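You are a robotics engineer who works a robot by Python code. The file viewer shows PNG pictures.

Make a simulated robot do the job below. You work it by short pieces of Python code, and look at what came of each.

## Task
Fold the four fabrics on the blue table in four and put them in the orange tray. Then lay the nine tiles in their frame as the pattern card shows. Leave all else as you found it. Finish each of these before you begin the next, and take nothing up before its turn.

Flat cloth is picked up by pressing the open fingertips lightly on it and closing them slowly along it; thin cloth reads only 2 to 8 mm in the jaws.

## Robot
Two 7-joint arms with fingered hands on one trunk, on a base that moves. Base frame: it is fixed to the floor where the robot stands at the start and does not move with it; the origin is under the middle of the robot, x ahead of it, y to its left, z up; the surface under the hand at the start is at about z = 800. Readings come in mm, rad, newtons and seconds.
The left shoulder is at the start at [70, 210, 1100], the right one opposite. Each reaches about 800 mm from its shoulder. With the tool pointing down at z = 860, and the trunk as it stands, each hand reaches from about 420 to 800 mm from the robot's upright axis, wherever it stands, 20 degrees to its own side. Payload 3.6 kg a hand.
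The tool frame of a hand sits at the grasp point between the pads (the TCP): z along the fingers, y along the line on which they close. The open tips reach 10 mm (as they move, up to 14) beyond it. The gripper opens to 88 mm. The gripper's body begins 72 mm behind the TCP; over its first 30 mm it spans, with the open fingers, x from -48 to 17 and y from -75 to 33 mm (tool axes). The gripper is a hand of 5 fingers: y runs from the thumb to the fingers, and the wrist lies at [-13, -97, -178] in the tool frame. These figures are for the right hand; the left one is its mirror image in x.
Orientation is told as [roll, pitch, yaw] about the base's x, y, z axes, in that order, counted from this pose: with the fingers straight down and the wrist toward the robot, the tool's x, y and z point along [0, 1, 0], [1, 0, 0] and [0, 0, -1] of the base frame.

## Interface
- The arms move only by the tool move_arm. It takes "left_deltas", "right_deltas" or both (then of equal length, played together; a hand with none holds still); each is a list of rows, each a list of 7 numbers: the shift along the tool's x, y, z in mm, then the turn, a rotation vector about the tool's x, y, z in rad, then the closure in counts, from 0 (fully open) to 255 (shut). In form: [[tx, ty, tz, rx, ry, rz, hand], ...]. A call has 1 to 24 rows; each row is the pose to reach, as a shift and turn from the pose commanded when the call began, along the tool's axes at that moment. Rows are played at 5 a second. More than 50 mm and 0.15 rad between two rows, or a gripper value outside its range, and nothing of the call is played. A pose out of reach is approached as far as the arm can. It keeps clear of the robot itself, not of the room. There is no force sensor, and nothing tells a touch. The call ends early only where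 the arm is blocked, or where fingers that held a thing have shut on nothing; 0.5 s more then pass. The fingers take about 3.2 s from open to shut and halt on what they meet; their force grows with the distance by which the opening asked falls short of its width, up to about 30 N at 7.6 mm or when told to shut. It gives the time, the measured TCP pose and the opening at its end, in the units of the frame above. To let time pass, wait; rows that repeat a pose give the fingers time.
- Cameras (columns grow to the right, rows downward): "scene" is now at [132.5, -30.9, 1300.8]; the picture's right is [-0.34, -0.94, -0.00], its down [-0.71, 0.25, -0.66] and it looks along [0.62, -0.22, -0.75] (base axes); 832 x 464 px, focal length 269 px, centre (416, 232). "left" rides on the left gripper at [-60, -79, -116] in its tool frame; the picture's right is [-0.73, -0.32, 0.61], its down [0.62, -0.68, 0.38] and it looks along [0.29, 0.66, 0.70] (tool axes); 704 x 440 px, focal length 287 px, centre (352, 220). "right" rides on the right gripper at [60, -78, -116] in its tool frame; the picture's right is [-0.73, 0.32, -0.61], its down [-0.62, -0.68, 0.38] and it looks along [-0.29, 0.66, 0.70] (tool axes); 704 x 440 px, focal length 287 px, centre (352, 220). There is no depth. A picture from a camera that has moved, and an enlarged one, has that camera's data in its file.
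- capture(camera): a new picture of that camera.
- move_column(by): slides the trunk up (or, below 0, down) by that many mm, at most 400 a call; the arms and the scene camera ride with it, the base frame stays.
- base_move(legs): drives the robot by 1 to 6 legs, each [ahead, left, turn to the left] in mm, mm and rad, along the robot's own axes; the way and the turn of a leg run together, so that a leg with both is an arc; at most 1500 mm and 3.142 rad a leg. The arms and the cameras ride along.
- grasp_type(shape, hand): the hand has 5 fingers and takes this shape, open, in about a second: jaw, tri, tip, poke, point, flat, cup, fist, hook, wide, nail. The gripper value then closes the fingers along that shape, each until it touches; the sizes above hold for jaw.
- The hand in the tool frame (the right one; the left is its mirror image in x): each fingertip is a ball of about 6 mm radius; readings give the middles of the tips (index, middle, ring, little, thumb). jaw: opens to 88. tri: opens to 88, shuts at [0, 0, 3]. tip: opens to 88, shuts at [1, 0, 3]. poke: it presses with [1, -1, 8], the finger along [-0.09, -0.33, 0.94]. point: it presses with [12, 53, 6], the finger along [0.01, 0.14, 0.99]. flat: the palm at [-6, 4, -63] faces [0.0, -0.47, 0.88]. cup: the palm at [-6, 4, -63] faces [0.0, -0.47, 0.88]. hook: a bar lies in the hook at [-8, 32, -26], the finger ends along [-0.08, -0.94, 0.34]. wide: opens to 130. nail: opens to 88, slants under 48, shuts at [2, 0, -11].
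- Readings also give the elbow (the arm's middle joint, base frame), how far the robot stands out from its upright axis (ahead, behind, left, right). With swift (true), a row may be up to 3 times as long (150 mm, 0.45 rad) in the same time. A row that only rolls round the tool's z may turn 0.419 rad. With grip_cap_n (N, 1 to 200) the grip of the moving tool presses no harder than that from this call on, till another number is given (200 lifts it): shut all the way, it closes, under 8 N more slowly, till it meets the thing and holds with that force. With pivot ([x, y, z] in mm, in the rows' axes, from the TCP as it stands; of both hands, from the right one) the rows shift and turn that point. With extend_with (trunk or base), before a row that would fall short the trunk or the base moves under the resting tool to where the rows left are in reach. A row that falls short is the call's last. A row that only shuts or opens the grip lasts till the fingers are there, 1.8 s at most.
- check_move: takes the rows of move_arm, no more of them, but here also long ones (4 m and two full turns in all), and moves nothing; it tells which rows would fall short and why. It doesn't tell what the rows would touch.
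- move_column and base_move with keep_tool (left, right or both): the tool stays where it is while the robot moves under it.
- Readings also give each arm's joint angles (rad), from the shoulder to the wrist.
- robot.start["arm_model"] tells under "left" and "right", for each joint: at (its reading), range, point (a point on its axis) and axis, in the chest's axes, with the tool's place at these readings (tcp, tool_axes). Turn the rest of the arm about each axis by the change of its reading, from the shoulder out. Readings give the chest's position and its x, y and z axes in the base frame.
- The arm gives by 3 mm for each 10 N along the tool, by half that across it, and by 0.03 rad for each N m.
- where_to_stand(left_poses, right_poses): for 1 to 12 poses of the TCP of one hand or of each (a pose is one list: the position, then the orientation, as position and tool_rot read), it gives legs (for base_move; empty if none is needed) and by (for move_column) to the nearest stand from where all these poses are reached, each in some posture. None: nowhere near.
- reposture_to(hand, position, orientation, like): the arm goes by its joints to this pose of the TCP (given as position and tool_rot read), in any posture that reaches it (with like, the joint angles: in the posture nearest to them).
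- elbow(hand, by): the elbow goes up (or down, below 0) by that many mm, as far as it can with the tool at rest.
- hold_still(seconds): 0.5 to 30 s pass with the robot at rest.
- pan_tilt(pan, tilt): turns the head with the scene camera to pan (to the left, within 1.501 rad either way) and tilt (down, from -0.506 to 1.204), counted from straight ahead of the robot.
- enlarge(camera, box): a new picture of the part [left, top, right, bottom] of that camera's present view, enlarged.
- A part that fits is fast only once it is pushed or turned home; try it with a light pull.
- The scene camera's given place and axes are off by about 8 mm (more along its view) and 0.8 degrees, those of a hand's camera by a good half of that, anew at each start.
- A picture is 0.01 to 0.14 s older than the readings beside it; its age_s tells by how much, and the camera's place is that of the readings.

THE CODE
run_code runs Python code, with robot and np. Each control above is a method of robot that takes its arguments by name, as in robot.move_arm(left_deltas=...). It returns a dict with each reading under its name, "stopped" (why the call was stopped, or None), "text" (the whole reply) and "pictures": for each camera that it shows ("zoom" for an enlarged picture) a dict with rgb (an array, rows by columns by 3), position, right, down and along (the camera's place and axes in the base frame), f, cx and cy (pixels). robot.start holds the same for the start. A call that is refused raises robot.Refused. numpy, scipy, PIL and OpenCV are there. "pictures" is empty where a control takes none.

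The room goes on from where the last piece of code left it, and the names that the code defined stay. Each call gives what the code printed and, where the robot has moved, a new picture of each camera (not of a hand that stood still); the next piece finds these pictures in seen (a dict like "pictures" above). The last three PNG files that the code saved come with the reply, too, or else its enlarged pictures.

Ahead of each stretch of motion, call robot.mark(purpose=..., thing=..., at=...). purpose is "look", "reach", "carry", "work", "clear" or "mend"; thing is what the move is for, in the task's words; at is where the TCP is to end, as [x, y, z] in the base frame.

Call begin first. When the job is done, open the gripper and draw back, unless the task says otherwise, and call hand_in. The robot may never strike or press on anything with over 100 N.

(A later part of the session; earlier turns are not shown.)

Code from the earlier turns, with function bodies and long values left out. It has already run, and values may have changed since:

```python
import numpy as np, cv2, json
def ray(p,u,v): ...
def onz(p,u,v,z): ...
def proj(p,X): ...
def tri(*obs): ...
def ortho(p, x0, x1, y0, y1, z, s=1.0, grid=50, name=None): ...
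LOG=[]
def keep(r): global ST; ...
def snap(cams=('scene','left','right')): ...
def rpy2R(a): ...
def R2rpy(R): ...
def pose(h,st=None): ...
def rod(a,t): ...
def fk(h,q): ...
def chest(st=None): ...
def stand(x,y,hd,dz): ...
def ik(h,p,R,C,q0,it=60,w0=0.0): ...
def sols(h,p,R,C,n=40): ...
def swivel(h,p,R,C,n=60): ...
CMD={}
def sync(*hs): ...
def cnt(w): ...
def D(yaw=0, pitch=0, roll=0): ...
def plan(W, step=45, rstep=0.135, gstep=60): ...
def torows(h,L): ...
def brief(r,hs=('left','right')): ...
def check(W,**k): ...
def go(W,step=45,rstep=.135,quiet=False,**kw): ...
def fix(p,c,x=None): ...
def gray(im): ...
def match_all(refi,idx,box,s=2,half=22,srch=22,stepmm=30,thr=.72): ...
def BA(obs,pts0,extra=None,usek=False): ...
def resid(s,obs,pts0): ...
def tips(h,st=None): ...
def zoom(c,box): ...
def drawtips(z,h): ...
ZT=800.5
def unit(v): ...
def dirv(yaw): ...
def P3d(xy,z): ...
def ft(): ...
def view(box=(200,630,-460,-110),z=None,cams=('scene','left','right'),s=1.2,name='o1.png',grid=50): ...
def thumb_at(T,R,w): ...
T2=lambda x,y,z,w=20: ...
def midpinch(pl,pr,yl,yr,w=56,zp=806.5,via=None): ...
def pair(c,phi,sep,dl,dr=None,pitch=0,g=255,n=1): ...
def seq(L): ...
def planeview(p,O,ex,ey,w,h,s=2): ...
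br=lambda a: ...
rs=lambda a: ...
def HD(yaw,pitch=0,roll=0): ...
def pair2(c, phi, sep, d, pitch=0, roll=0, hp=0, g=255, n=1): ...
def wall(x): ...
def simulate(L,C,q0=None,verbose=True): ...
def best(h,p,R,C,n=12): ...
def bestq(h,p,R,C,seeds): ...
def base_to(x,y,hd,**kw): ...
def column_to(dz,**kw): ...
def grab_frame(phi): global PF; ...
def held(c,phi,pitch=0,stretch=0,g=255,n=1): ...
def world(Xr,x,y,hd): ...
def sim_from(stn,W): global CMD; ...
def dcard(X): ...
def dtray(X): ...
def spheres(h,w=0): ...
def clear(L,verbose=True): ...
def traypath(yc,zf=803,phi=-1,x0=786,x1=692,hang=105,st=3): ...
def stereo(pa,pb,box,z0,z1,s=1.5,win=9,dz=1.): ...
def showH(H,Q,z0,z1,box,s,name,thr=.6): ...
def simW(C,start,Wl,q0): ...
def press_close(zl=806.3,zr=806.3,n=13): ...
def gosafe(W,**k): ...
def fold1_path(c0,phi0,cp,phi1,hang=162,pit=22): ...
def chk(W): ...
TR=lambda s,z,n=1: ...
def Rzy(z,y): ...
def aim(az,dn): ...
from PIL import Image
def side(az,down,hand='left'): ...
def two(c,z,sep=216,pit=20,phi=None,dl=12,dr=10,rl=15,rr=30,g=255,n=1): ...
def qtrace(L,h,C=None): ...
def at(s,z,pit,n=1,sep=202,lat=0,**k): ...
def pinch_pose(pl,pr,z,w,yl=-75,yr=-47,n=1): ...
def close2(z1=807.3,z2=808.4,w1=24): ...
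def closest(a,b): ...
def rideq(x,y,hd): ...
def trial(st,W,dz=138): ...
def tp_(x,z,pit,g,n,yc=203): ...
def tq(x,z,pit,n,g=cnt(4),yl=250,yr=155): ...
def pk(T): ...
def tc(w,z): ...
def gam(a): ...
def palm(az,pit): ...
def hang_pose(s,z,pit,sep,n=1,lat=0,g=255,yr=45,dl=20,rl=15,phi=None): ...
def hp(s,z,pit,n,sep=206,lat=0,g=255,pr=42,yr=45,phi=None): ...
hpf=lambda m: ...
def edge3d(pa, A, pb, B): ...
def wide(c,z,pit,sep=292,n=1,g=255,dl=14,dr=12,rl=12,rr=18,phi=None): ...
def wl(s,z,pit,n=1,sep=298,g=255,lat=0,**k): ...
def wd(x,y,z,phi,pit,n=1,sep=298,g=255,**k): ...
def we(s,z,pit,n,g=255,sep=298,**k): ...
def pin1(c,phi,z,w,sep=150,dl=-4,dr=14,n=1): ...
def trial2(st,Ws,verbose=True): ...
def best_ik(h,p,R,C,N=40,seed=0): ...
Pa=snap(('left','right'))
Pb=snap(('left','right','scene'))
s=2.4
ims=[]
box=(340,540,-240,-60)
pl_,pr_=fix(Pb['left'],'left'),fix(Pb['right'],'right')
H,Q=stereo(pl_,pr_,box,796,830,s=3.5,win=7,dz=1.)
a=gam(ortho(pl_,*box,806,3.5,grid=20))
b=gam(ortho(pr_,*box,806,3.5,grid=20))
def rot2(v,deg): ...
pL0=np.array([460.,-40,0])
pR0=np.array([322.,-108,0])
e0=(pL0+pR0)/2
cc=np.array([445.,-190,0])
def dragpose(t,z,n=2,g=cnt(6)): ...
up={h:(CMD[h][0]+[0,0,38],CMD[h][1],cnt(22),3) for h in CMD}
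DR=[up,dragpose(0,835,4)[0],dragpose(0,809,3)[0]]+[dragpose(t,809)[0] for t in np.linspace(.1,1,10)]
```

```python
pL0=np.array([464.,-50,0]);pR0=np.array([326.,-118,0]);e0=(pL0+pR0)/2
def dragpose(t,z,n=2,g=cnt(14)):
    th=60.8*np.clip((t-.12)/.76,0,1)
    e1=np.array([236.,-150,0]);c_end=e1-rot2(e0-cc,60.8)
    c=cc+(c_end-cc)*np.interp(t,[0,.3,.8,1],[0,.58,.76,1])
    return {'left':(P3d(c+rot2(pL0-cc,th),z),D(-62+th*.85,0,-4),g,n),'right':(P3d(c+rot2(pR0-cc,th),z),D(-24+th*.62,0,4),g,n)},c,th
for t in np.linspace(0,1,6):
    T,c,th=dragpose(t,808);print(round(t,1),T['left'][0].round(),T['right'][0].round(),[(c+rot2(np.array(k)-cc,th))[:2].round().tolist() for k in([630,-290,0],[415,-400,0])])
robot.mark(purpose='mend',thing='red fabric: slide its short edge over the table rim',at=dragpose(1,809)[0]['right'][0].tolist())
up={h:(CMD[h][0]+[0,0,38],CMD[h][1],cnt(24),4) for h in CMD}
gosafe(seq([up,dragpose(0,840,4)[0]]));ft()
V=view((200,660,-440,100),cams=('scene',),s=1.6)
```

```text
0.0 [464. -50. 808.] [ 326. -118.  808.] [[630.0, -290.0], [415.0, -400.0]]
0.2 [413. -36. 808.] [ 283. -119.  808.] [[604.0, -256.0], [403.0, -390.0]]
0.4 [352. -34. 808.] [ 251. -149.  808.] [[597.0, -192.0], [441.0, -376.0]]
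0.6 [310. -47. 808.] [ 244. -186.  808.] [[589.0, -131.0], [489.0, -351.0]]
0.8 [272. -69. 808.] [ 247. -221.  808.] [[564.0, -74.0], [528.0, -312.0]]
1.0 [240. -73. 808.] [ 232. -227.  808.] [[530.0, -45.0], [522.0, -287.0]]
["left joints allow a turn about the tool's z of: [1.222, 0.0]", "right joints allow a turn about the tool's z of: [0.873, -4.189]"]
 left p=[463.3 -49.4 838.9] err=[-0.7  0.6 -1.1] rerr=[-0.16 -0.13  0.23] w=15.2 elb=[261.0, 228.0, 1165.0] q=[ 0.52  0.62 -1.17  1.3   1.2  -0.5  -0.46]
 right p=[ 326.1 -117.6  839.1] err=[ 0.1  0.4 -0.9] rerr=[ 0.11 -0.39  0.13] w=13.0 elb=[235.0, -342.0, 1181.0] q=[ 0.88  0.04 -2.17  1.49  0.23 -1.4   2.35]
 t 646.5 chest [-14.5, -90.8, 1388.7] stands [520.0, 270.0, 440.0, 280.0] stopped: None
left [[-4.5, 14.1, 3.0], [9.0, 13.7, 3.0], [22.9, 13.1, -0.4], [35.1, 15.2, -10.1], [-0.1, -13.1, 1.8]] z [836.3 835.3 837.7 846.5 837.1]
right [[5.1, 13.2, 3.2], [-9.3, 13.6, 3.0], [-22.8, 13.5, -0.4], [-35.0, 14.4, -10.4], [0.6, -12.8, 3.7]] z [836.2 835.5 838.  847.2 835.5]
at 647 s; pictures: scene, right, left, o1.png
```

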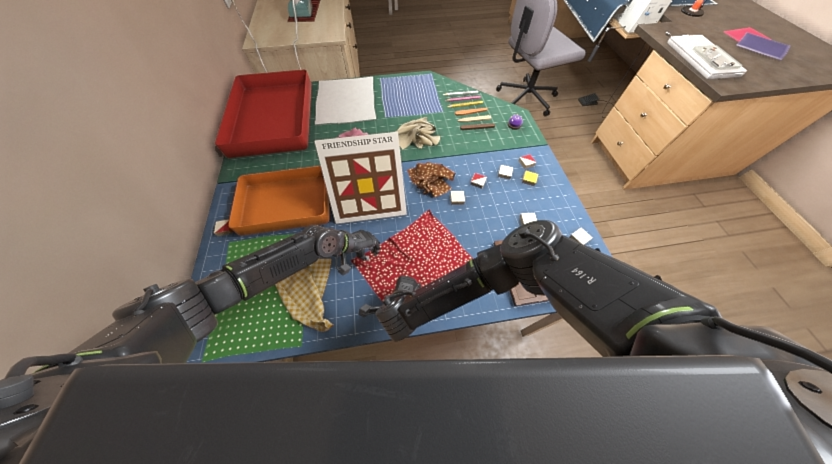

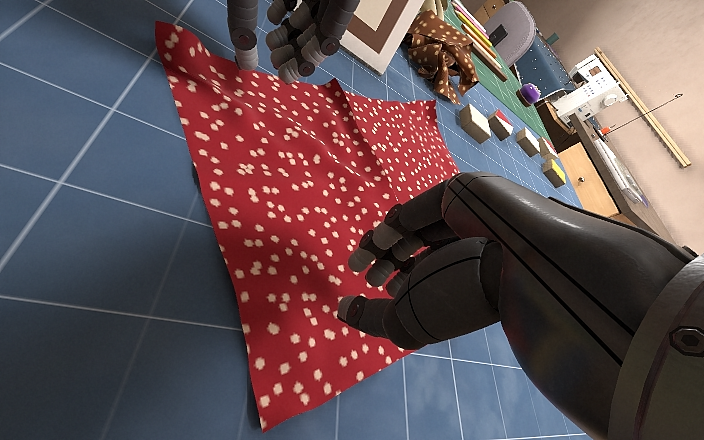

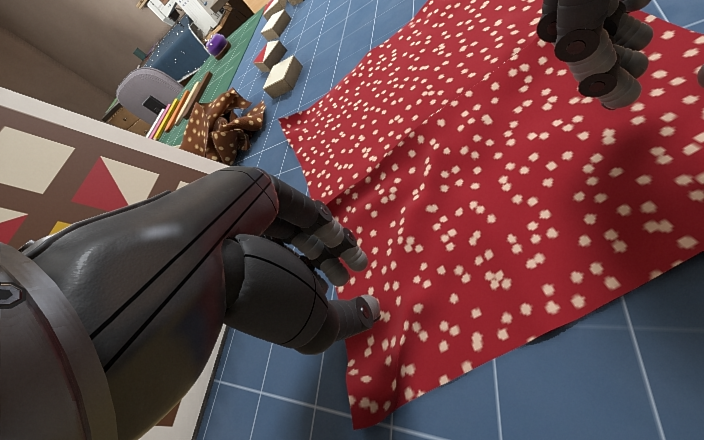

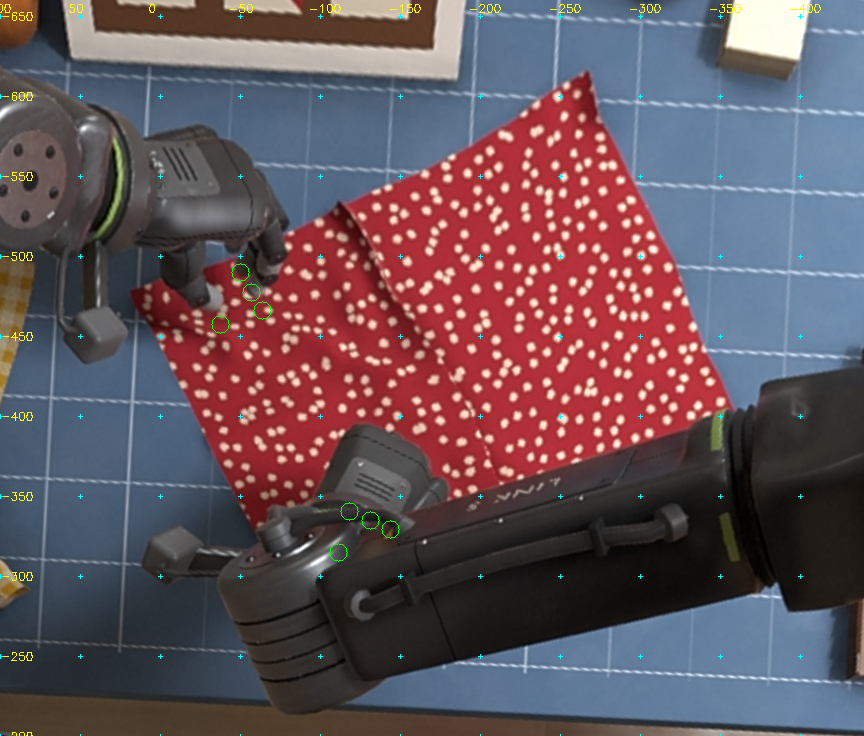

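```python
ph=-62.6
def rview(p,c,phi,w,h,z,s=2.5):
    ex=dirv(phi);ey=dirv(phi-90)   # picture right = ex
    O=P3d(c,z)-ex*w/2-ey*h/2
    return planeview(p,O,ex,ey,w,h,s)
flat=[p for c,p,s in LOG if c=='scene']
print(len(flat),[ (s['t']) for c,p,s in LOG if c=='scene'][-5:])
now=V['scene']
a=gam(rview(now,(425,-180),ph,400,300,801,2.4))
Image.fromarray(a).save('a.png')
Pn=snap(('left','right'))
b=gam(rview(fix(Pn['left'],'left'),(425,-180),ph,400,300,801,2.4));Image.fromarray(b).save('b.png')
c_=gam(rview(fix(Pa['left'],'left'),(425,-180),ph,400,300,801,2.4));Image.fromarray(c_).save('c.png')
```

```text
17 [276.3, 444.1, 550.1, 553.5, 642.8]
at 647 s; pictures: a.png, b.png, c.png
```

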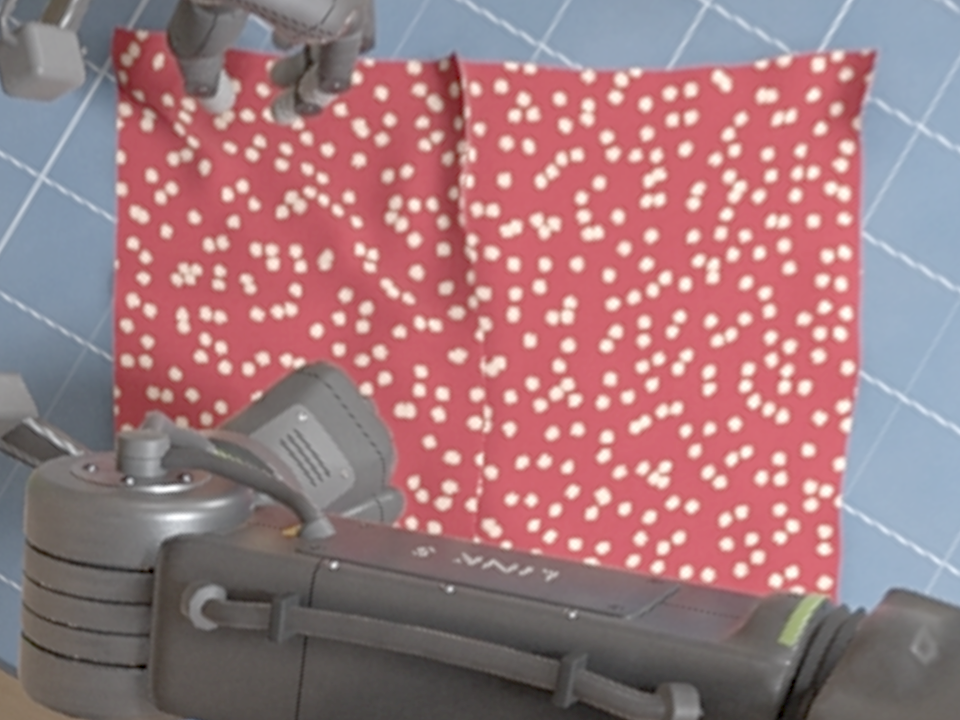

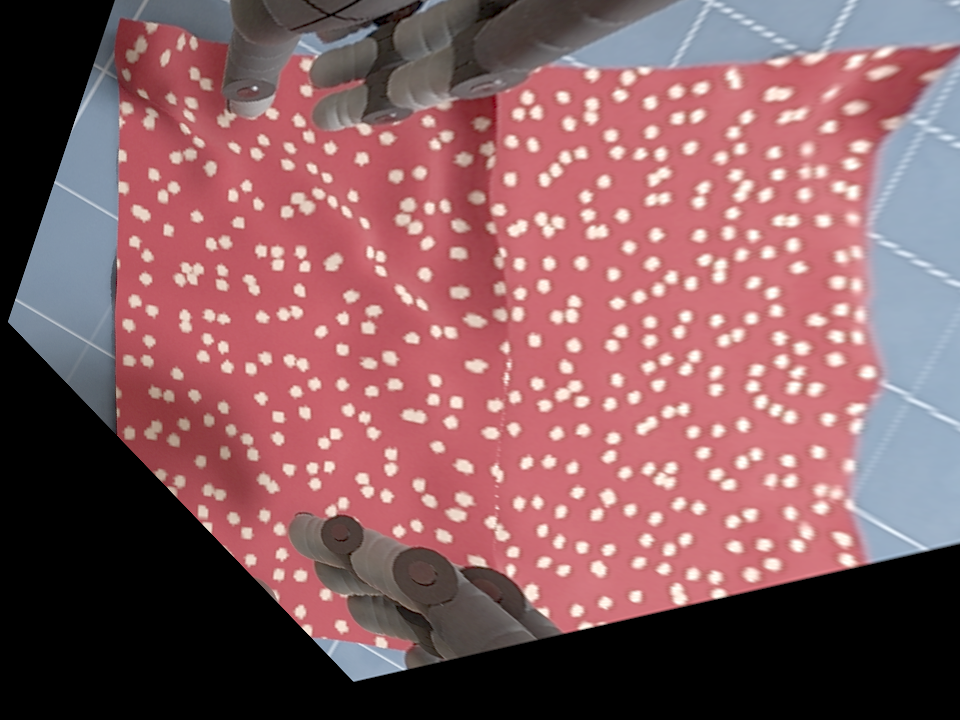

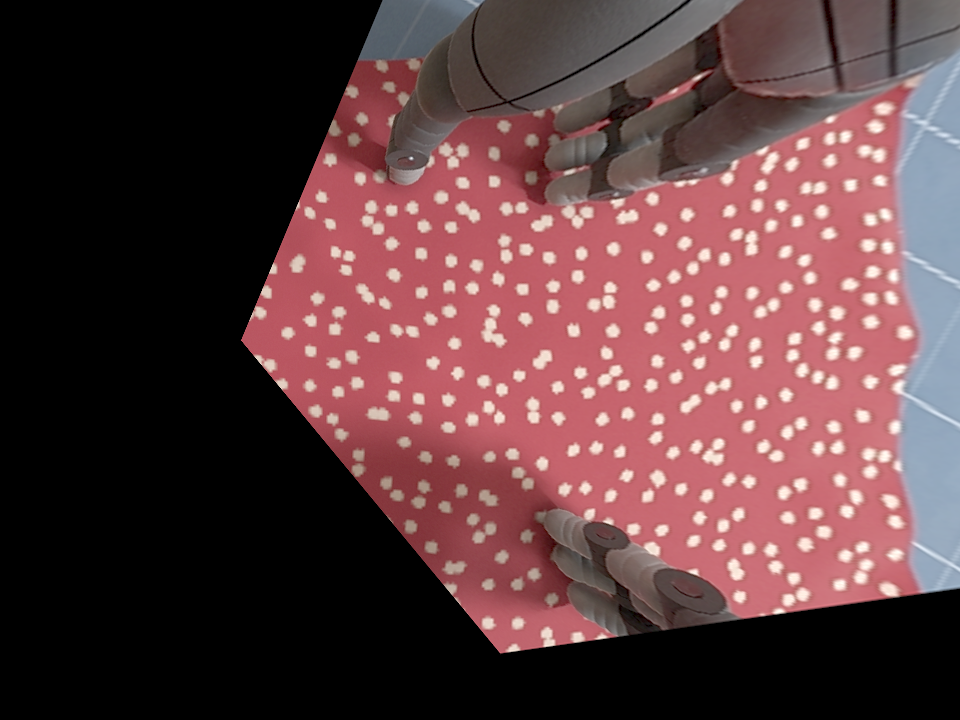

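```python
p0=fix(LOG[0][1],'scene')
Image.fromarray(ortho(p0,200,680,-460,460,ZT,1.4,grid=50)).save('a.png')
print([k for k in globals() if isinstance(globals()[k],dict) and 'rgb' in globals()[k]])
```

```text
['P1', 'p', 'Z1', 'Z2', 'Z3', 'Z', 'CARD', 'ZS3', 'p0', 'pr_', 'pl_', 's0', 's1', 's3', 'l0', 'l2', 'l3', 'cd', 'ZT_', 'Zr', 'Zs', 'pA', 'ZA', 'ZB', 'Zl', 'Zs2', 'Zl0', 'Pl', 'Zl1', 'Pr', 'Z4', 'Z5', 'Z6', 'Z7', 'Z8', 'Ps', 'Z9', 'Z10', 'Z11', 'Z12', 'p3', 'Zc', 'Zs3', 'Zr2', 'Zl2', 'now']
at 647 s; pictures: a.png
```

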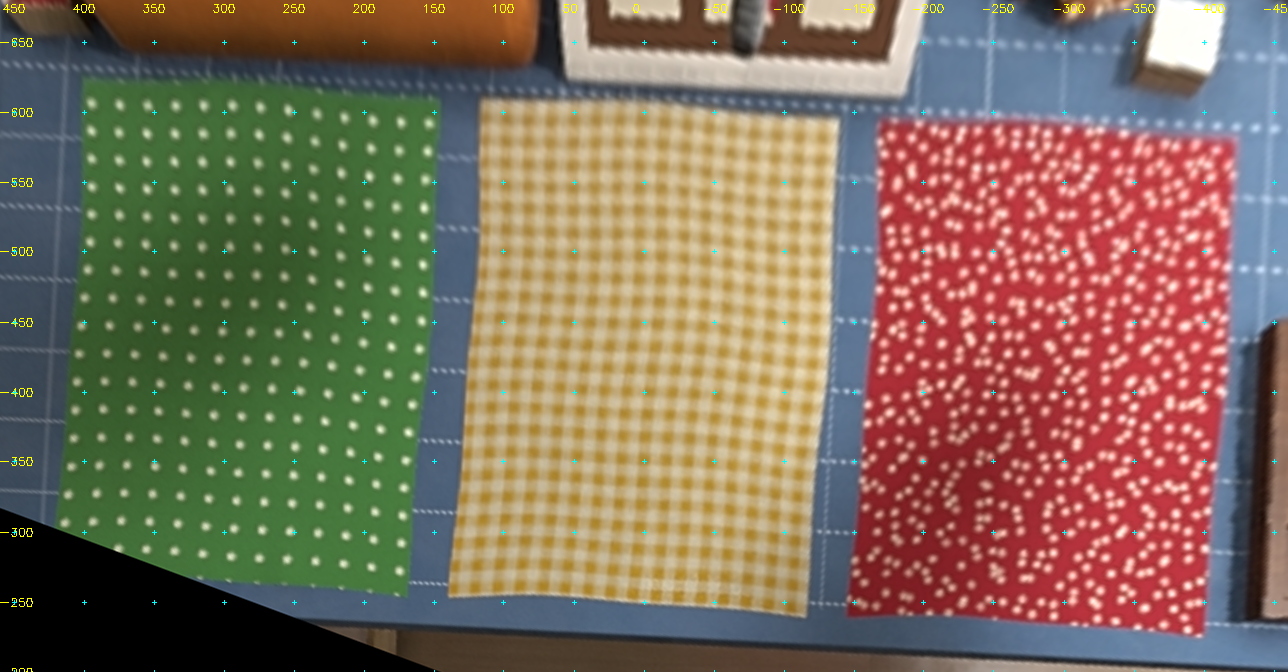

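```python
# reference in material coordinates: u along the long side (0..355), v across (0..255)
cor=np.array([[242,-146],[594,-168],[581,-424],[226,-398]],float)  # NL,FL,FR,NR at the start
s=2.4;U,Vv=np.meshgrid((np.arange(int(355*s))+.5)/s/355,(np.arange(int(255*s))+.5)/s/255)
X=(cor[0]*((1-U)*(1-Vv))[...,None]+cor[1]*(U*(1-Vv))[...,None]+cor[2]*(U*Vv)[...,None]+cor[3]*((1-U)*Vv)[...,None])
uv=proj(p0,np.dstack([X,np.full(U.shape,801.)])).astype(np.float32)
REF=cv2.remap(np.ascontiguousarray(p0['rgb']),uv[...,0]-.5,uv[...,1]-.5,cv2.INTER_CUBIC)[...,1].astype(np.float32)
nrm=lambda m:(lambda d:d/np.sqrt(cv2.GaussianBlur(d*d,(0,0),25)+4))(cv2.GaussianBlur(m,(0,0),3)-cv2.GaussianBlur(m,(0,0),20))
Rn=nrm(REF);Cn=nrm(c_[...,1].astype(np.float32));An=nrm(a[...,1].astype(np.float32))
for nm,img,pts in(('pre',Cn,[(465,290),(465,400),(465,490),(600,350),(780,350),(380,330)]),('now',An,[(200,330),(380,250),(570,200),(570,430),(780,200),(760,480)])):
  for (x,y) in pts:
    t=img[y-65:y+65,x-65:x+65];best=[]
    for k,R_ in enumerate([Rn,Rn[::-1],Rn[:,::-1],Rn[::-1,::-1]]):
      for ang in(-8,-4,0,4,8):
        M=cv2.getRotationMatrix2D((65,65),ang,1);tt=cv2.warpAffine(t,M,(130,130),borderMode=cv2.BORDER_REFLECT)
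        m=cv2.matchTemplate(np.ascontiguousarray(R_),tt,cv2.TM_CCOEFF_NORMED);i,j=np.unravel_index(m.argmax(),m.shape);best.append((round(float(m.max()),2),k,ang,round((j+65)/s),round((i+65)/s)))
    print(nm,(x,y),sorted(best)[::-1][:2])
```

```text
pre (465, 290) [(0.92, 0, 0, 168, 102), (0.9, 0, -4, 168, 102)]
pre (465, 400) [(0.88, 0, 0, 167, 148), (0.77, 0, -4, 167, 148)]
pre (465, 490) [(0.88, 0, 0, 168, 188), (0.82, 0, 4, 168, 188)]
pre (600, 350) [(0.88, 0, -4, 224, 129), (0.85, 0, 0, 225, 130)]
pre (780, 350) [(0.74, 0, -4, 304, 137), (0.66, 0, -8, 304, 137)]
pre (380, 330) [(0.82, 0, 0, 132, 119), (0.77, 0, 4, 132, 119)]
now (200, 330) [(0.64, 0, 4, 40, 130), (0.59, 0, 8, 40, 130)]
now (380, 250) [(0.73, 0, 0, 122, 86), (0.65, 0, 4, 122, 86)]
now (570, 200) [(0.91, 0, 4, 227, 60), (0.82, 0, 0, 227, 60)]
now (570, 430) [(0.88, 0, 4, 233, 158), (0.84, 0, 0, 233, 158)]
now (780, 200) [(0.72, 0, 0, 321, 62), (0.65, 0, 4, 321, 62)]
now (760, 480) [(0.85, 0, 0, 319, 181), (0.79, 0, 4, 319, 181)]
at 647 s; pictures: none, as the robot has not moved
```

```python
def rpt(c,phi,w,h,z,s,px,py):
    ex=dirv(phi);ey=dirv(phi-90);return P3d(c,z)-ex*w/2-ey*h/2+ex*px/s+ey*py/s
pL=fix(Pn['left'],'left');pR=fix(Pn['right'],'right')
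A_=[proj(now,rpt((425,-180),ph,400,300,801,2.4,*q)) for q in[(461,110),(463,190),(470,260),(484,340),(486,420),(480,510)]]
B_=[proj(pL,rpt((425,-180),ph,400,300,801,2.4,*q)) for q in[(497,95),(492,170),(502,250),(508,340),(503,420),(496,500),(494,560)]]
CR=edge3d(now,A_,pL,B_)
Zr=zoom('right',[290,60,450,230]);Image.fromarray(gam(Zr['rgb'])).save('a.png')
```

```text
[338.62 137.98] [ 505. -125.  818.] [0.2, 0.2] [333. 200.]
[356.17 156.91] [ 477. -141.  816.] [0.2, 0.2] [365. 174.]
[373.41 172.84] [ 453. -156.  817.] [0.0, 0.0] [395. 147.]
[395.32 190.26] [ 429. -177.  812.] [0.1, 0.1] [428. 119.]
[414.45 210.75] [ 401. -193.  809.] [0.2, 0.2] [466.  91.]
[434.33 236.42] [ 367. -208.  808.] [0.1, 0.1] [514.  56.]
at 647 s; pictures: a.png
```

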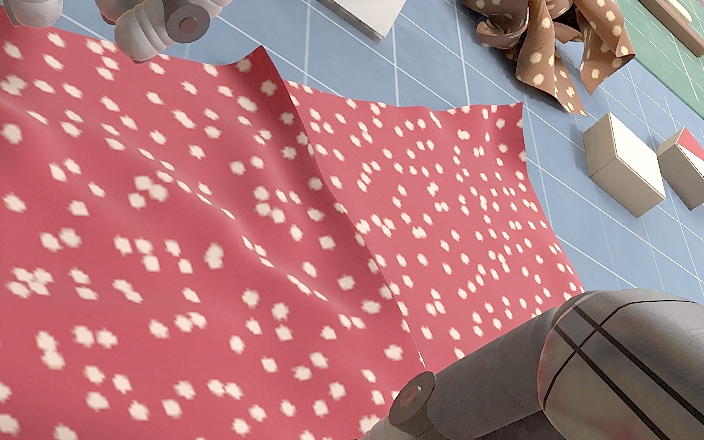

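```python
PL=np.array([489.,-136.5,0]);RL=D(-62,0.3,-3);PR=np.array([356.,-214,0]);RR=D(-48.5,0.3,4)
W={'left':[(P3d(PL,840),RL,cnt(42),4),(P3d(PL,816),None,None,2),(P3d(PL,808.3),None,None,2)],
   'right':[(P3d(PR,846),RR,cnt(50),4),(P3d(PR,846),None,None,2),(None,None,None,2)]}
t=chk(W);print(t);clear(plan(W))
if 'every row' in t:
    robot.mark(purpose='reach',thing='red fabric: ridge on its mid-line',at=P3d(PL,808).tolist())
    go(W);ft()
    gosafe({'left':[(P3d(PL,808.8),None,cnt(20),5)]});ft()
    Zl=zoom('left',[280,180,520,380]);Zr=zoom('right',[40,10,300,190])
    Image.fromarray(np.hstack([gam(Zl['rgb']),gam(Zr['rgb'])])).save('a.png')
```

```text
every row is in reach
{'left': {'card': 71, 'tray': 175, 'wall': 406}, 'right': {'card': 233, 'tray': 347, 'wall': 529}, 'hands': 28}
["left joints allow a turn about the tool's z of: [0.0, 0.0]", "right joints allow a turn about the tool's z of: [0.524, -6.283]"]
 left p=[ 488.6 -136.9  810.2] err=[-0.4 -0.4  1.9] rerr=[-0.2  -0.21  0.23] w=42.0 elb=[281.0, 127.0, 1148.0] q=[ 0.61  0.29 -1.18  0.9   1.24 -0.47 -0.58]
 right p=[ 354.9 -214.1  845.4] err=[-1.1 -0.1 -0.6] rerr=[-0.21 -0.28 -0.1 ] w=49.5 elb=[260.0, -372.0, 1220.0] q=[ 1.05  0.11 -2.28  1.51  0.5  -1.42  2.69]
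 t 648.7 chest [-15.6, -91.6, 1389.3] stands [570.0, 270.0, 350.0, 290.0] stopped: None
left [[-5.6, 28.0, 2.2], [8.5, 27.3, 3.0], [23.6, 27.0, 0.4], [36.2, 29.0, -10.1], [0.1, -28.1, 2.3]] z [808.6 807.  808.7 818.5 807.6]
right [[5.1, 30.6, 2.2], [-9.7, 31.4, 2.6], [-22.4, 30.8, -0.3], [-35.8, 32.5, -10.6], [-0.3, -31.5, 3.0]] z [843.8 842.5 844.5 853.9 842.1]
["left joints allow a turn about the tool's z of: [0.0, 0.0]"]
 left p=[ 489.3 -137.5  810.5] err=[ 0.3 -1.   1.7] rerr=[-0.26 -0.21  0.24] w=18.5 elb=[281.0, 127.0, 1148.0] q=[ 0.61  0.29 -1.18  0.9   1.24 -0.47 -0.58]
 t 651.1 chest [-15.1, -92.1, 1389.3] stands [570.0, 270.0, 350.0, 290.0] stopped: None
left [[-5.5, 16.7, 3.9], [8.6, 15.2, 3.5], [22.8, 15.7, 0.1], [35.4, 17.1, -10.4], [0.3, -15.0, 1.8]] z [807.1 806.7 809.3 819.1 808.5]
right [[5.1, 30.6, 2.2], [-9.7, 31.4, 2.6], [-22.4, 30.8, -0.3], [-35.8, 32.5, -10.6], [-0.3, -31.5, 3.0]] z [843.7 842.4 844.4 853.8 842. ]
at 651 s; pictures: scene, right, left, a.png
```

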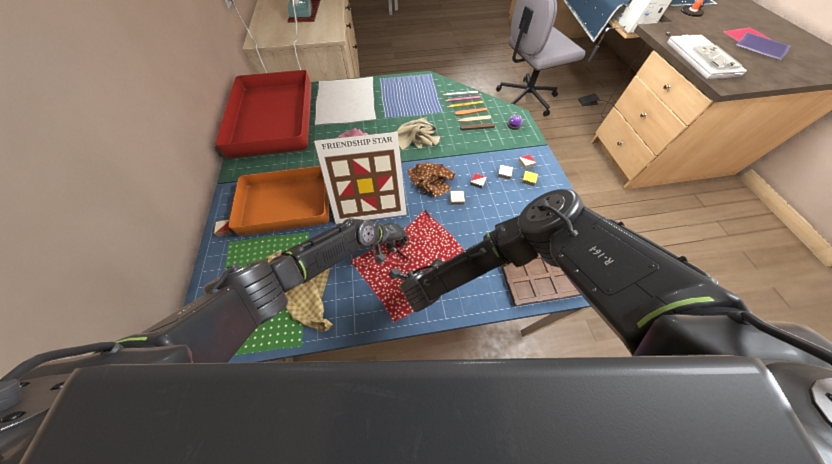

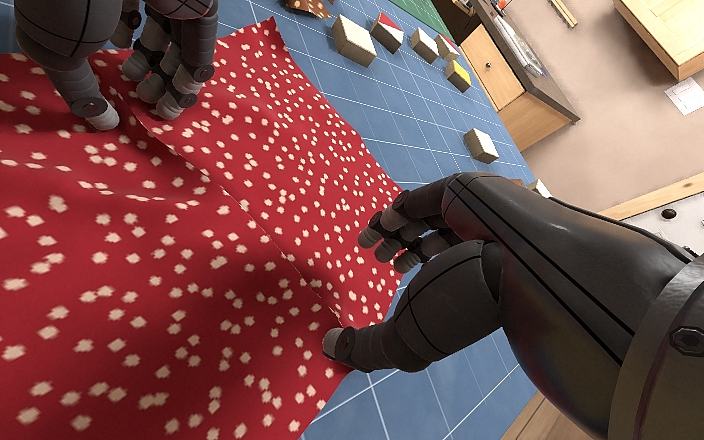

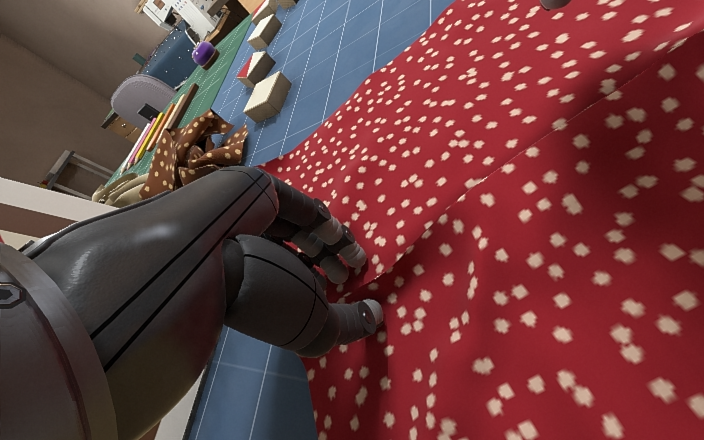

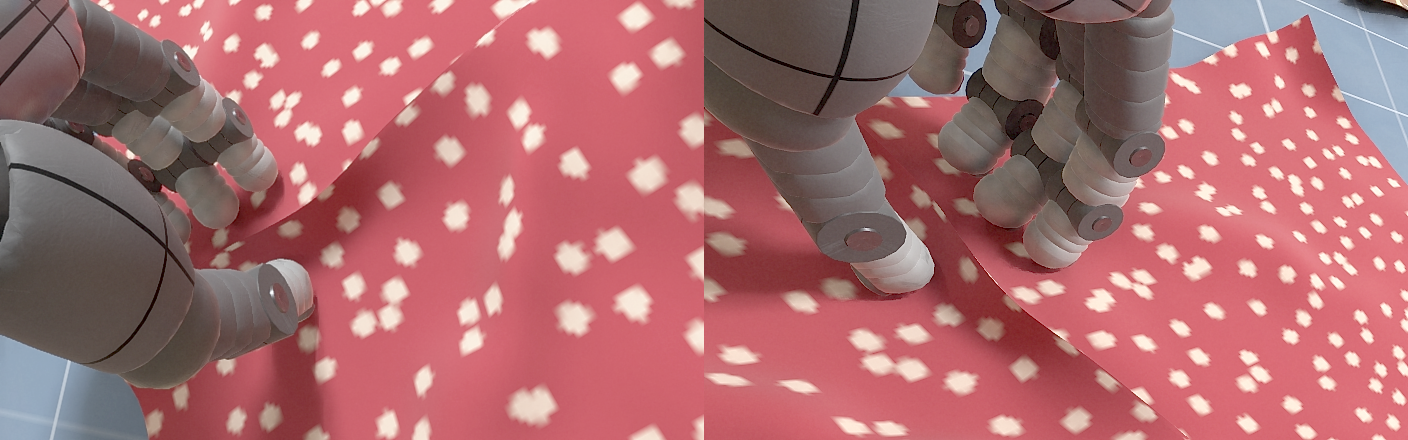

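```python
d=dirv(-62)
gosafe({'left':[(P3d(PL-d*5,820),D(-62,-5,-2),cnt(34),3),(None,None,None,2)]});ft()
Zl=zoom('left',[280,160,560,380]);Zr=zoom('right',[40,10,340,230])
Image.fromarray(np.hstack([gam(Zl['rgb']),gam(Zr['rgb'])])).save('a.png')
Zs3=zoom('scene',[350,200,470,300]);Image.fromarray(gam(Zs3['rgb'])).save('b.png')
```

```text
["left joints allow a turn about the tool's z of: [0.524, -1.047]"]
 left p=[ 486.5 -131.8  818.9] err=[-0.15  0.29 -1.1 ] rerr=[-0.41  0.18  0.12] w=34.5 elb=[287.0, 132.0, 1153.0] q=[ 0.64  0.31 -1.22  0.98  1.03 -0.56 -0.34]
 t 652.6 chest [-14.2, -91.6, 1389.2] stands [560.0, 270.0, 360.0, 290.0] stopped: None
left [[-5.6, 23.1, 4.2], [8.3, 24.4, 2.9], [22.8, 22.6, 0.5], [35.7, 24.9, -9.9], [-0.2, -23.3, 2.0]] z [813.  813.8 815.9 825.6 818.8]
right [[5.1, 30.6, 2.2], [-9.7, 31.4, 2.6], [-22.4, 30.8, -0.3], [-35.8, 32.5, -10.6], [-0.3, -31.5, 3.0]] z [843.7 842.4 844.4 853.8 842. ]
at 653 s; pictures: scene, left, a.png, b.png
```

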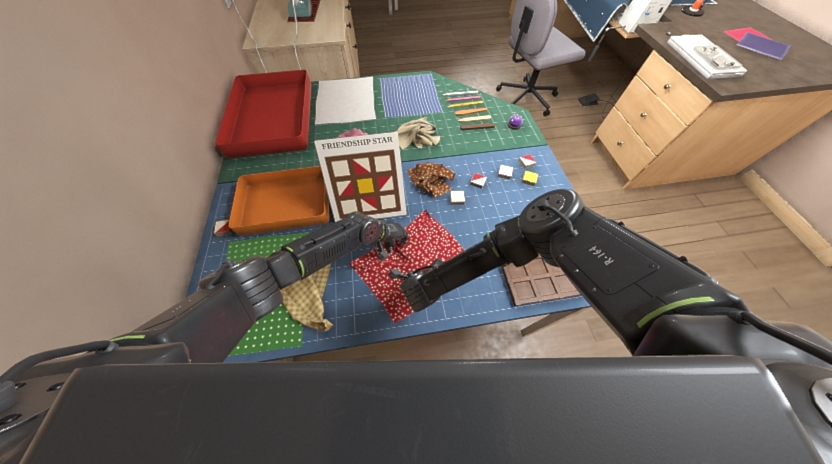

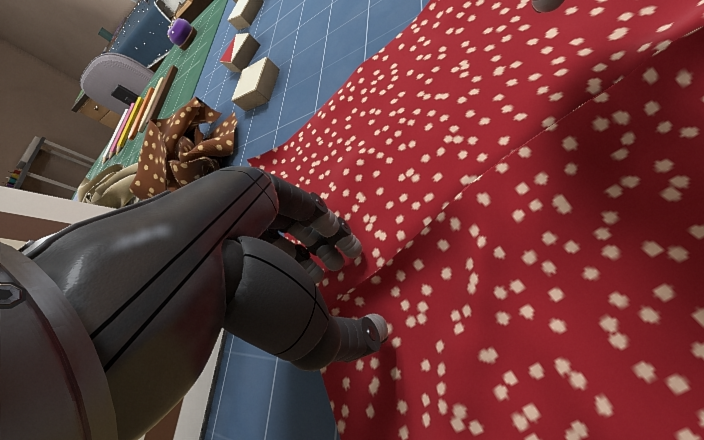

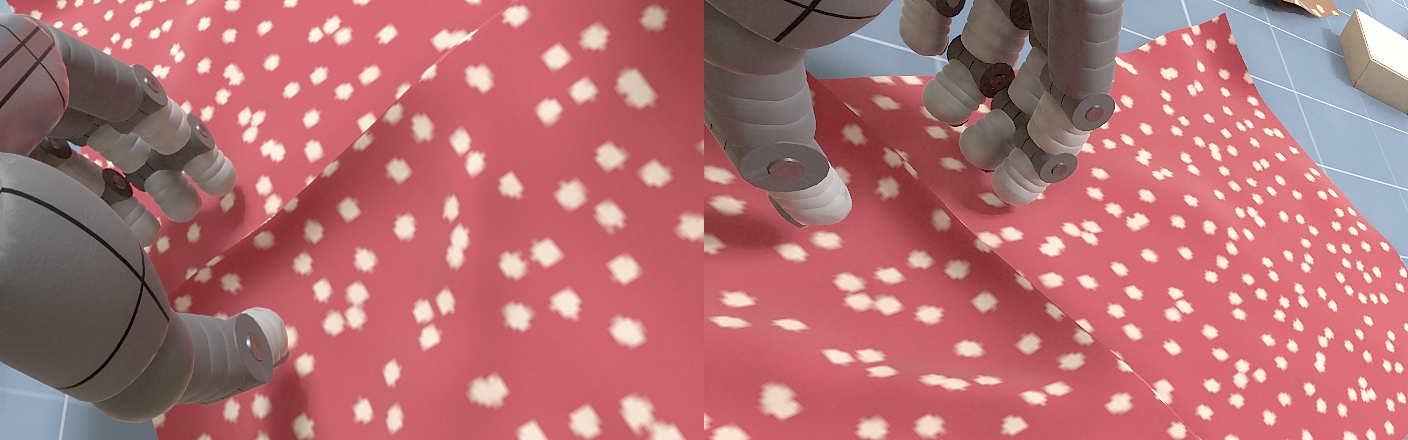

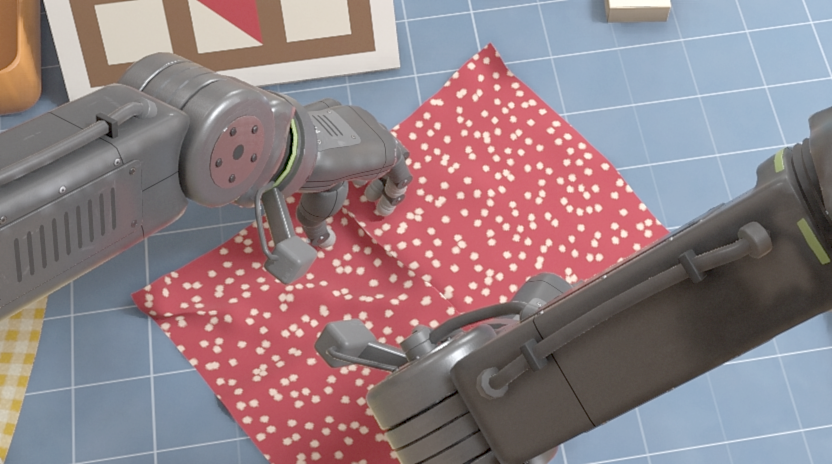

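```python
CR=edge3d(Zl,[(200,270),(265,222),(330,168),(400,100),(470,38)],Zs3,[(342,208),(360,222),(385,252),(420,285),(455,315)])
CR2=edge3d(Zr,[(110,75),(195,155),(275,243),(380,325),(460,400)],Zs3,[(342,208),(360,222),(385,252),(420,285),(455,315)])
print(tips('left').round(1))
```

```text
(200, 270) [ 490. -125.  823.] [0.0, 0.0] [344. 210.]
(265, 222) [ 476. -137.  815.] [0.1, 0.1] [367. 230.]
(330, 168) [ 454. -146.  823.] [0.1, 0.1] [385. 252.]
(400, 100) [ 434. -156.  830.] [0.1, 0.1] [406. 271.]
(470, 38) [ 418. -167.  830.] [0.1, 0.1] [426. 290.]
(110, 75) [ 476. -117.  853.] [6.3, 6.3] [342. 208.]
(195, 155) [ 494. -124.  818.] [0.1, 0.1] [343. 209.]
(275, 243) [ 474. -140.  809.] [0.1, 0.1] [371. 235.]
(380, 325) [ 437. -156.  826.] [0.1, 0.1] [404. 270.]
(460, 400) [ 414. -172.  824.] [0.0, 0.0] [434. 297.]
[[ 492.1 -154.5  813. ]
 [ 505.  -149.2  813.8]
 [ 517.1 -141.   815.9]
 [ 530.3 -137.5  825.6]
 [ 475.3 -111.3  818.8]]
at 653 s; pictures: none, as the robot has not moved
```

```python
for a_,b_ in[((264,240),(236,219)),((349,208),(281,301)),((398,170),(325,343)),((422,127),(367,361)),((232,284),(184,188)),((313,231),(253,269)),((303,263),(214,259)),((208,268),(197,163)),((288,207),(282,243)),((263,187),(305,234)),((405,227),(225,314))]:
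    X,e=tri((Zl,*a_),(Zr,*b_));print(a_,X.round(1),e,'along d from TCP %.1f'%((X-pose('left')[0])@d))
```

```text
(264, 240) [ 473.  -131.   819.5] [0.7, 0.7] along d from TCP -7.0
(349, 208) [ 453.2 -138.3  812.6] [0.7, 0.7] along d from TCP -9.9
(398, 170) [ 440.7 -146.3  811.8] [0.7, 0.7] along d from TCP -8.7
(422, 127) [ 433.1 -154.6  814.9] [0.8, 0.8] along d from TCP -4.9
(232, 284) [ 485.4 -121.9  814.6] [0.6, 0.6] along d from TCP -9.2
(313, 231) [ 462.9 -133.6  812.7] [0.8, 0.8] along d from TCP -9.5
(303, 263) [ 466.6 -126.1  811. ] [0.9, 0.9] along d from TCP -14.3
(208, 268) [ 488.6 -125.   820.9] [0.8, 0.8] along d from TCP -5.0
(288, 207) [ 467.2 -139.6  818.2] [0.0, 0.0] along d from TCP -2.2
(263, 187) [ 478.5 -148.   810. ] [0.9, 0.9] along d from TCP 10.6
(405, 227) [ 432.2 -124.7  838.9] [1.9, 1.9] along d from TCP -31.8
at 653 s; pictures: none, as the robot has not moved
```

```python
p_=P3d(pose('left')[0]-d*1.5,812.5)
gosafe({'left':[(p_,D(-62,0,-2),cnt(30),2),(None,None,cnt(14),4)]});ft()
Zl=zoom('left',[280,160,560,380]);Zr=zoom('right',[40,10,340,230])
Image.fromarray(np.hstack([gam(Zl['rgb']),gam(Zr['rgb'])])).save('a.png')
```

```text
["left joints allow a turn about the tool's z of: [0.0, 0.0]"]
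 left p=[ 484.9 -130.   811.9] err=[-0.9   0.48 -0.6 ] rerr=[0.   0.22 0.11] w=13.5 elb=[279.0, 139.0, 1148.0] q=[ 0.59  0.33 -1.2   0.98  1.13 -0.46 -0.47]
 t 655.4 chest [-14.3, -91.6, 1389.2] stands [560.0, 270.0, 360.0, 290.0] stopped: None
left [[-4.4, 12.3, 4.4], [8.5, 14.1, 3.2], [22.9, 13.0, 1.4], [36.0, 15.4, -9.6], [0.1, -12.8, 1.6]] z [807.6 808.4 809.8 820.4 810.3]
right [[5.1, 30.6, 2.2], [-9.7, 31.4, 2.6], [-22.4, 30.8, -0.3], [-35.8, 32.5, -10.6], [-0.3, -31.5, 3.0]] z [843.7 842.4 844.4 853.8 842. ]
at 655 s; pictures: scene, left, a.png
```

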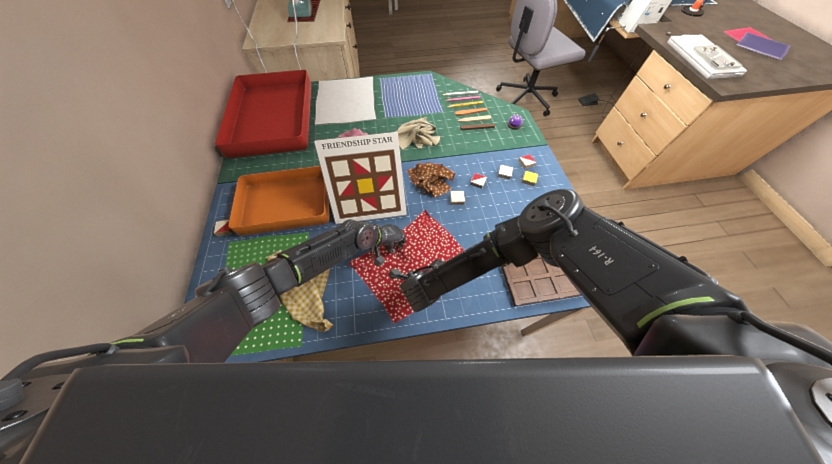

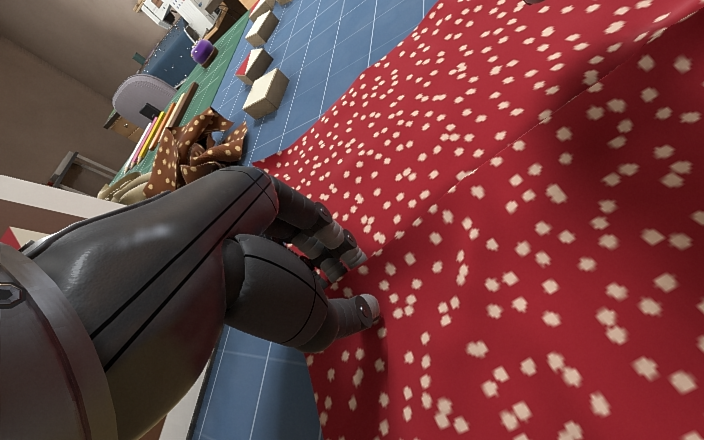

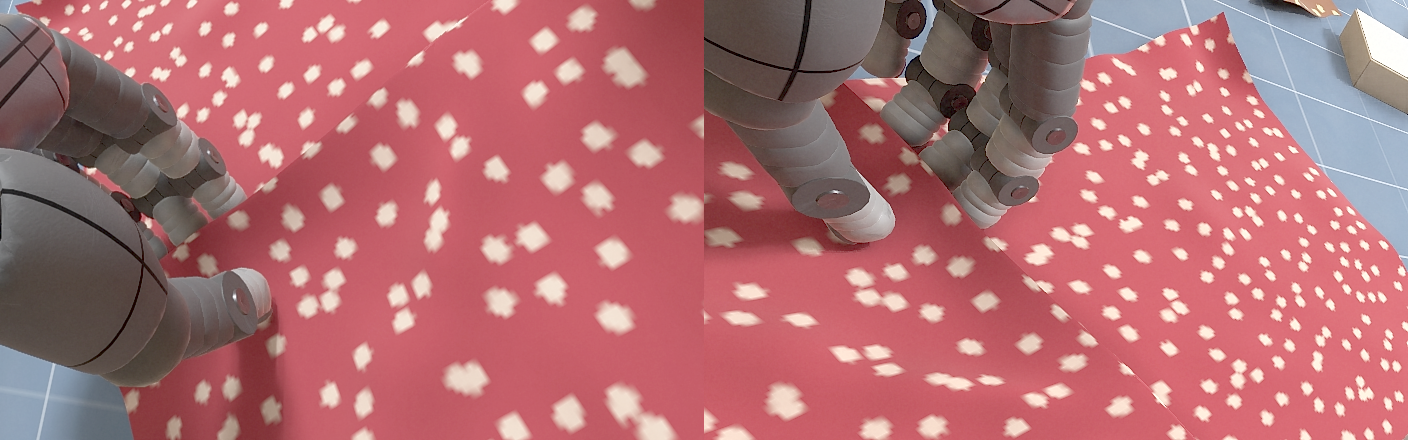

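```python
robot.mark(purpose='work',thing='red fabric: first fold',at=(p_+[0,0,25]).tolist())
gosafe({'left':[(None,None,255,2),(None,None,255,1)]});ft()
gosafe({'left':[(p_+[0,0,25],None,255,3)]});ft()
Zr=zoom('right',[40,10,480,400]);Image.fromarray(gam(Zr['rgb'])).save('a.png')
Zl=zoom('left',[300,0,704,380]);Image.fromarray(gam(Zl['rgb'])).save('b.png')
```

```text
["left joints allow a turn about the tool's z of: [0.0, 0.0]"]
 left p=[ 484.9 -130.   812.4] err=[-0.9   0.48 -0.1 ] rerr=[0.01 0.22 0.22] w=0.0 elb=[279.0, 139.0, 1148.0] q=[ 0.6   0.33 -1.2   0.98  1.13 -0.47 -0.46]
 t 657.3 chest [-14.5, -91.5, 1389.2] stands [560.0, 270.0, 360.0, 290.0] stopped: None
left [[-6.3, 2.6, 3.0], [8.2, 2.4, 4.2], [23.7, -0.5, 0.6], [34.9, 1.1, -10.2], [-0.3, -2.3, 3.1]] z [809.6 807.9 811.1 821.5 809.3]
right [[5.1, 30.6, 2.2], [-9.7, 31.4, 2.6], [-22.4, 30.8, -0.3], [-35.8, 32.5, -10.6], [-0.3, -31.5, 3.0]] z [843.7 842.4 844.4 853.8 842. ]
["left joints allow a turn about the tool's z of: [0.873, -1.571]"]
 left p=[ 485.3 -130.1  836.3] err=[-0.5   0.38 -1.2 ] rerr=[0.   0.28 0.11] w=0.0 elb=[280.0, 156.0, 1152.0] q=[ 0.6   0.39 -1.19  1.11  1.02 -0.53 -0.33]
 t 658.3 chest [-14.3, -91.5, 1389.2] stands [560.0, 270.0, 380.0, 290.0] stopped: None
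left [[-5.5, 5.3, 4.0], [8.7, 2.1, 5.4], [23.7, -0.5, 0.6], [34.9, 1.1, -10.2], [0.1, -1.5, 3.1]] z [832.5 830.6 835.  845.4 833.2]
right [[5.1, 30.6, 2.2], [-9.7, 31.4, 2.6], [-22.4, 30.8, -0.3], [-35.8, 32.5, -10.6], [-0.3, -31.5, 3.0]] z [843.7 842.4 844.4 853.8 842. ]
at 658 s; pictures: scene, left, a.png, b.png
```

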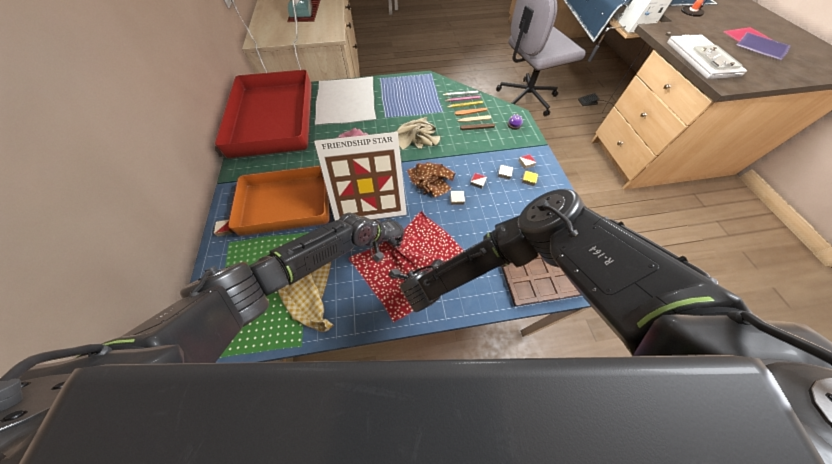

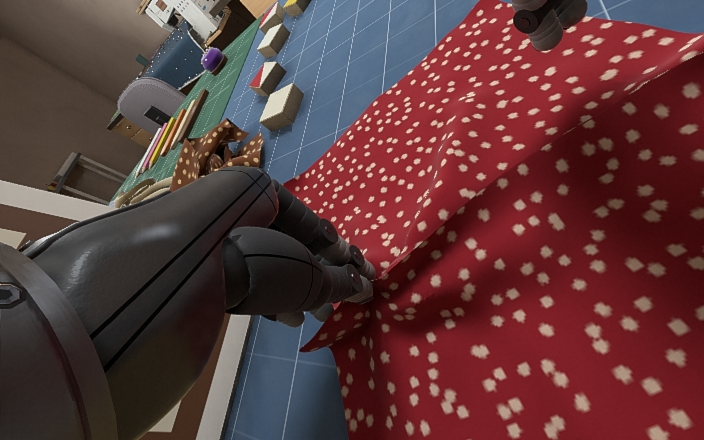

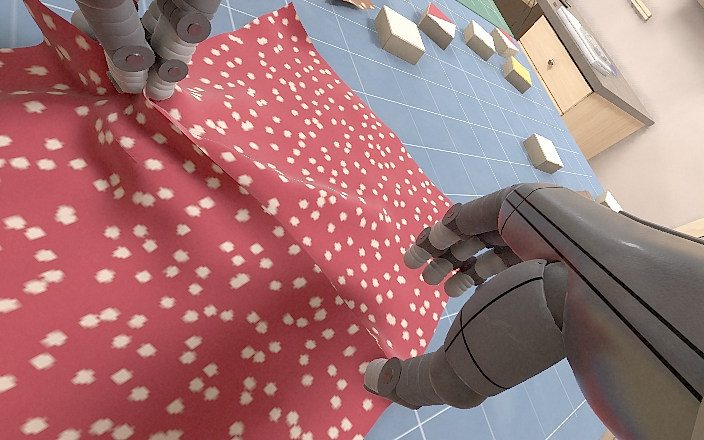

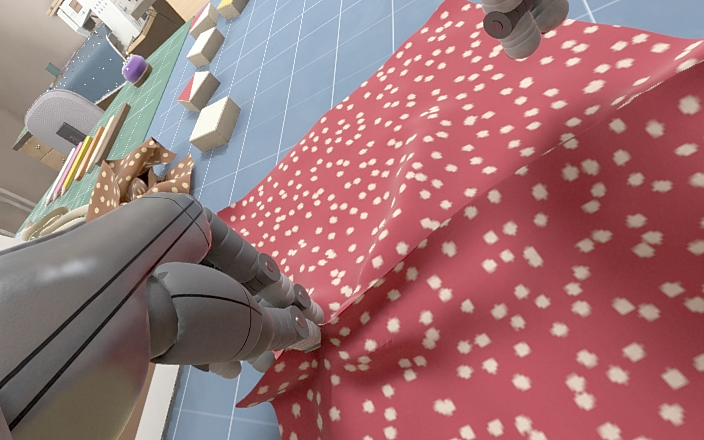

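```python
box=(300,460,-270,-130)
Zl=zoom('left',[480,0,704,200]);Zr=zoom('right',[160,180,400,400])
H,Q=stereo(Zl,Zr,box,798,845,s=4,win=8,dz=1.)
showH(H,Q,798,835,box,4,'a.png',thr=.5)
Image.fromarray(np.hstack([gam(Zl['rgb']),gam(Zr['rgb'])])).save('b.png')
a=gam(ortho(Zl,*box,818,4,grid=20));b=gam(ortho(Zr,*box,818,4,grid=20))
Image.fromarray(np.hstack([a,b])).save('c.png')
```

```text
at 658 s; pictures: a.png, b.png, c.png
```

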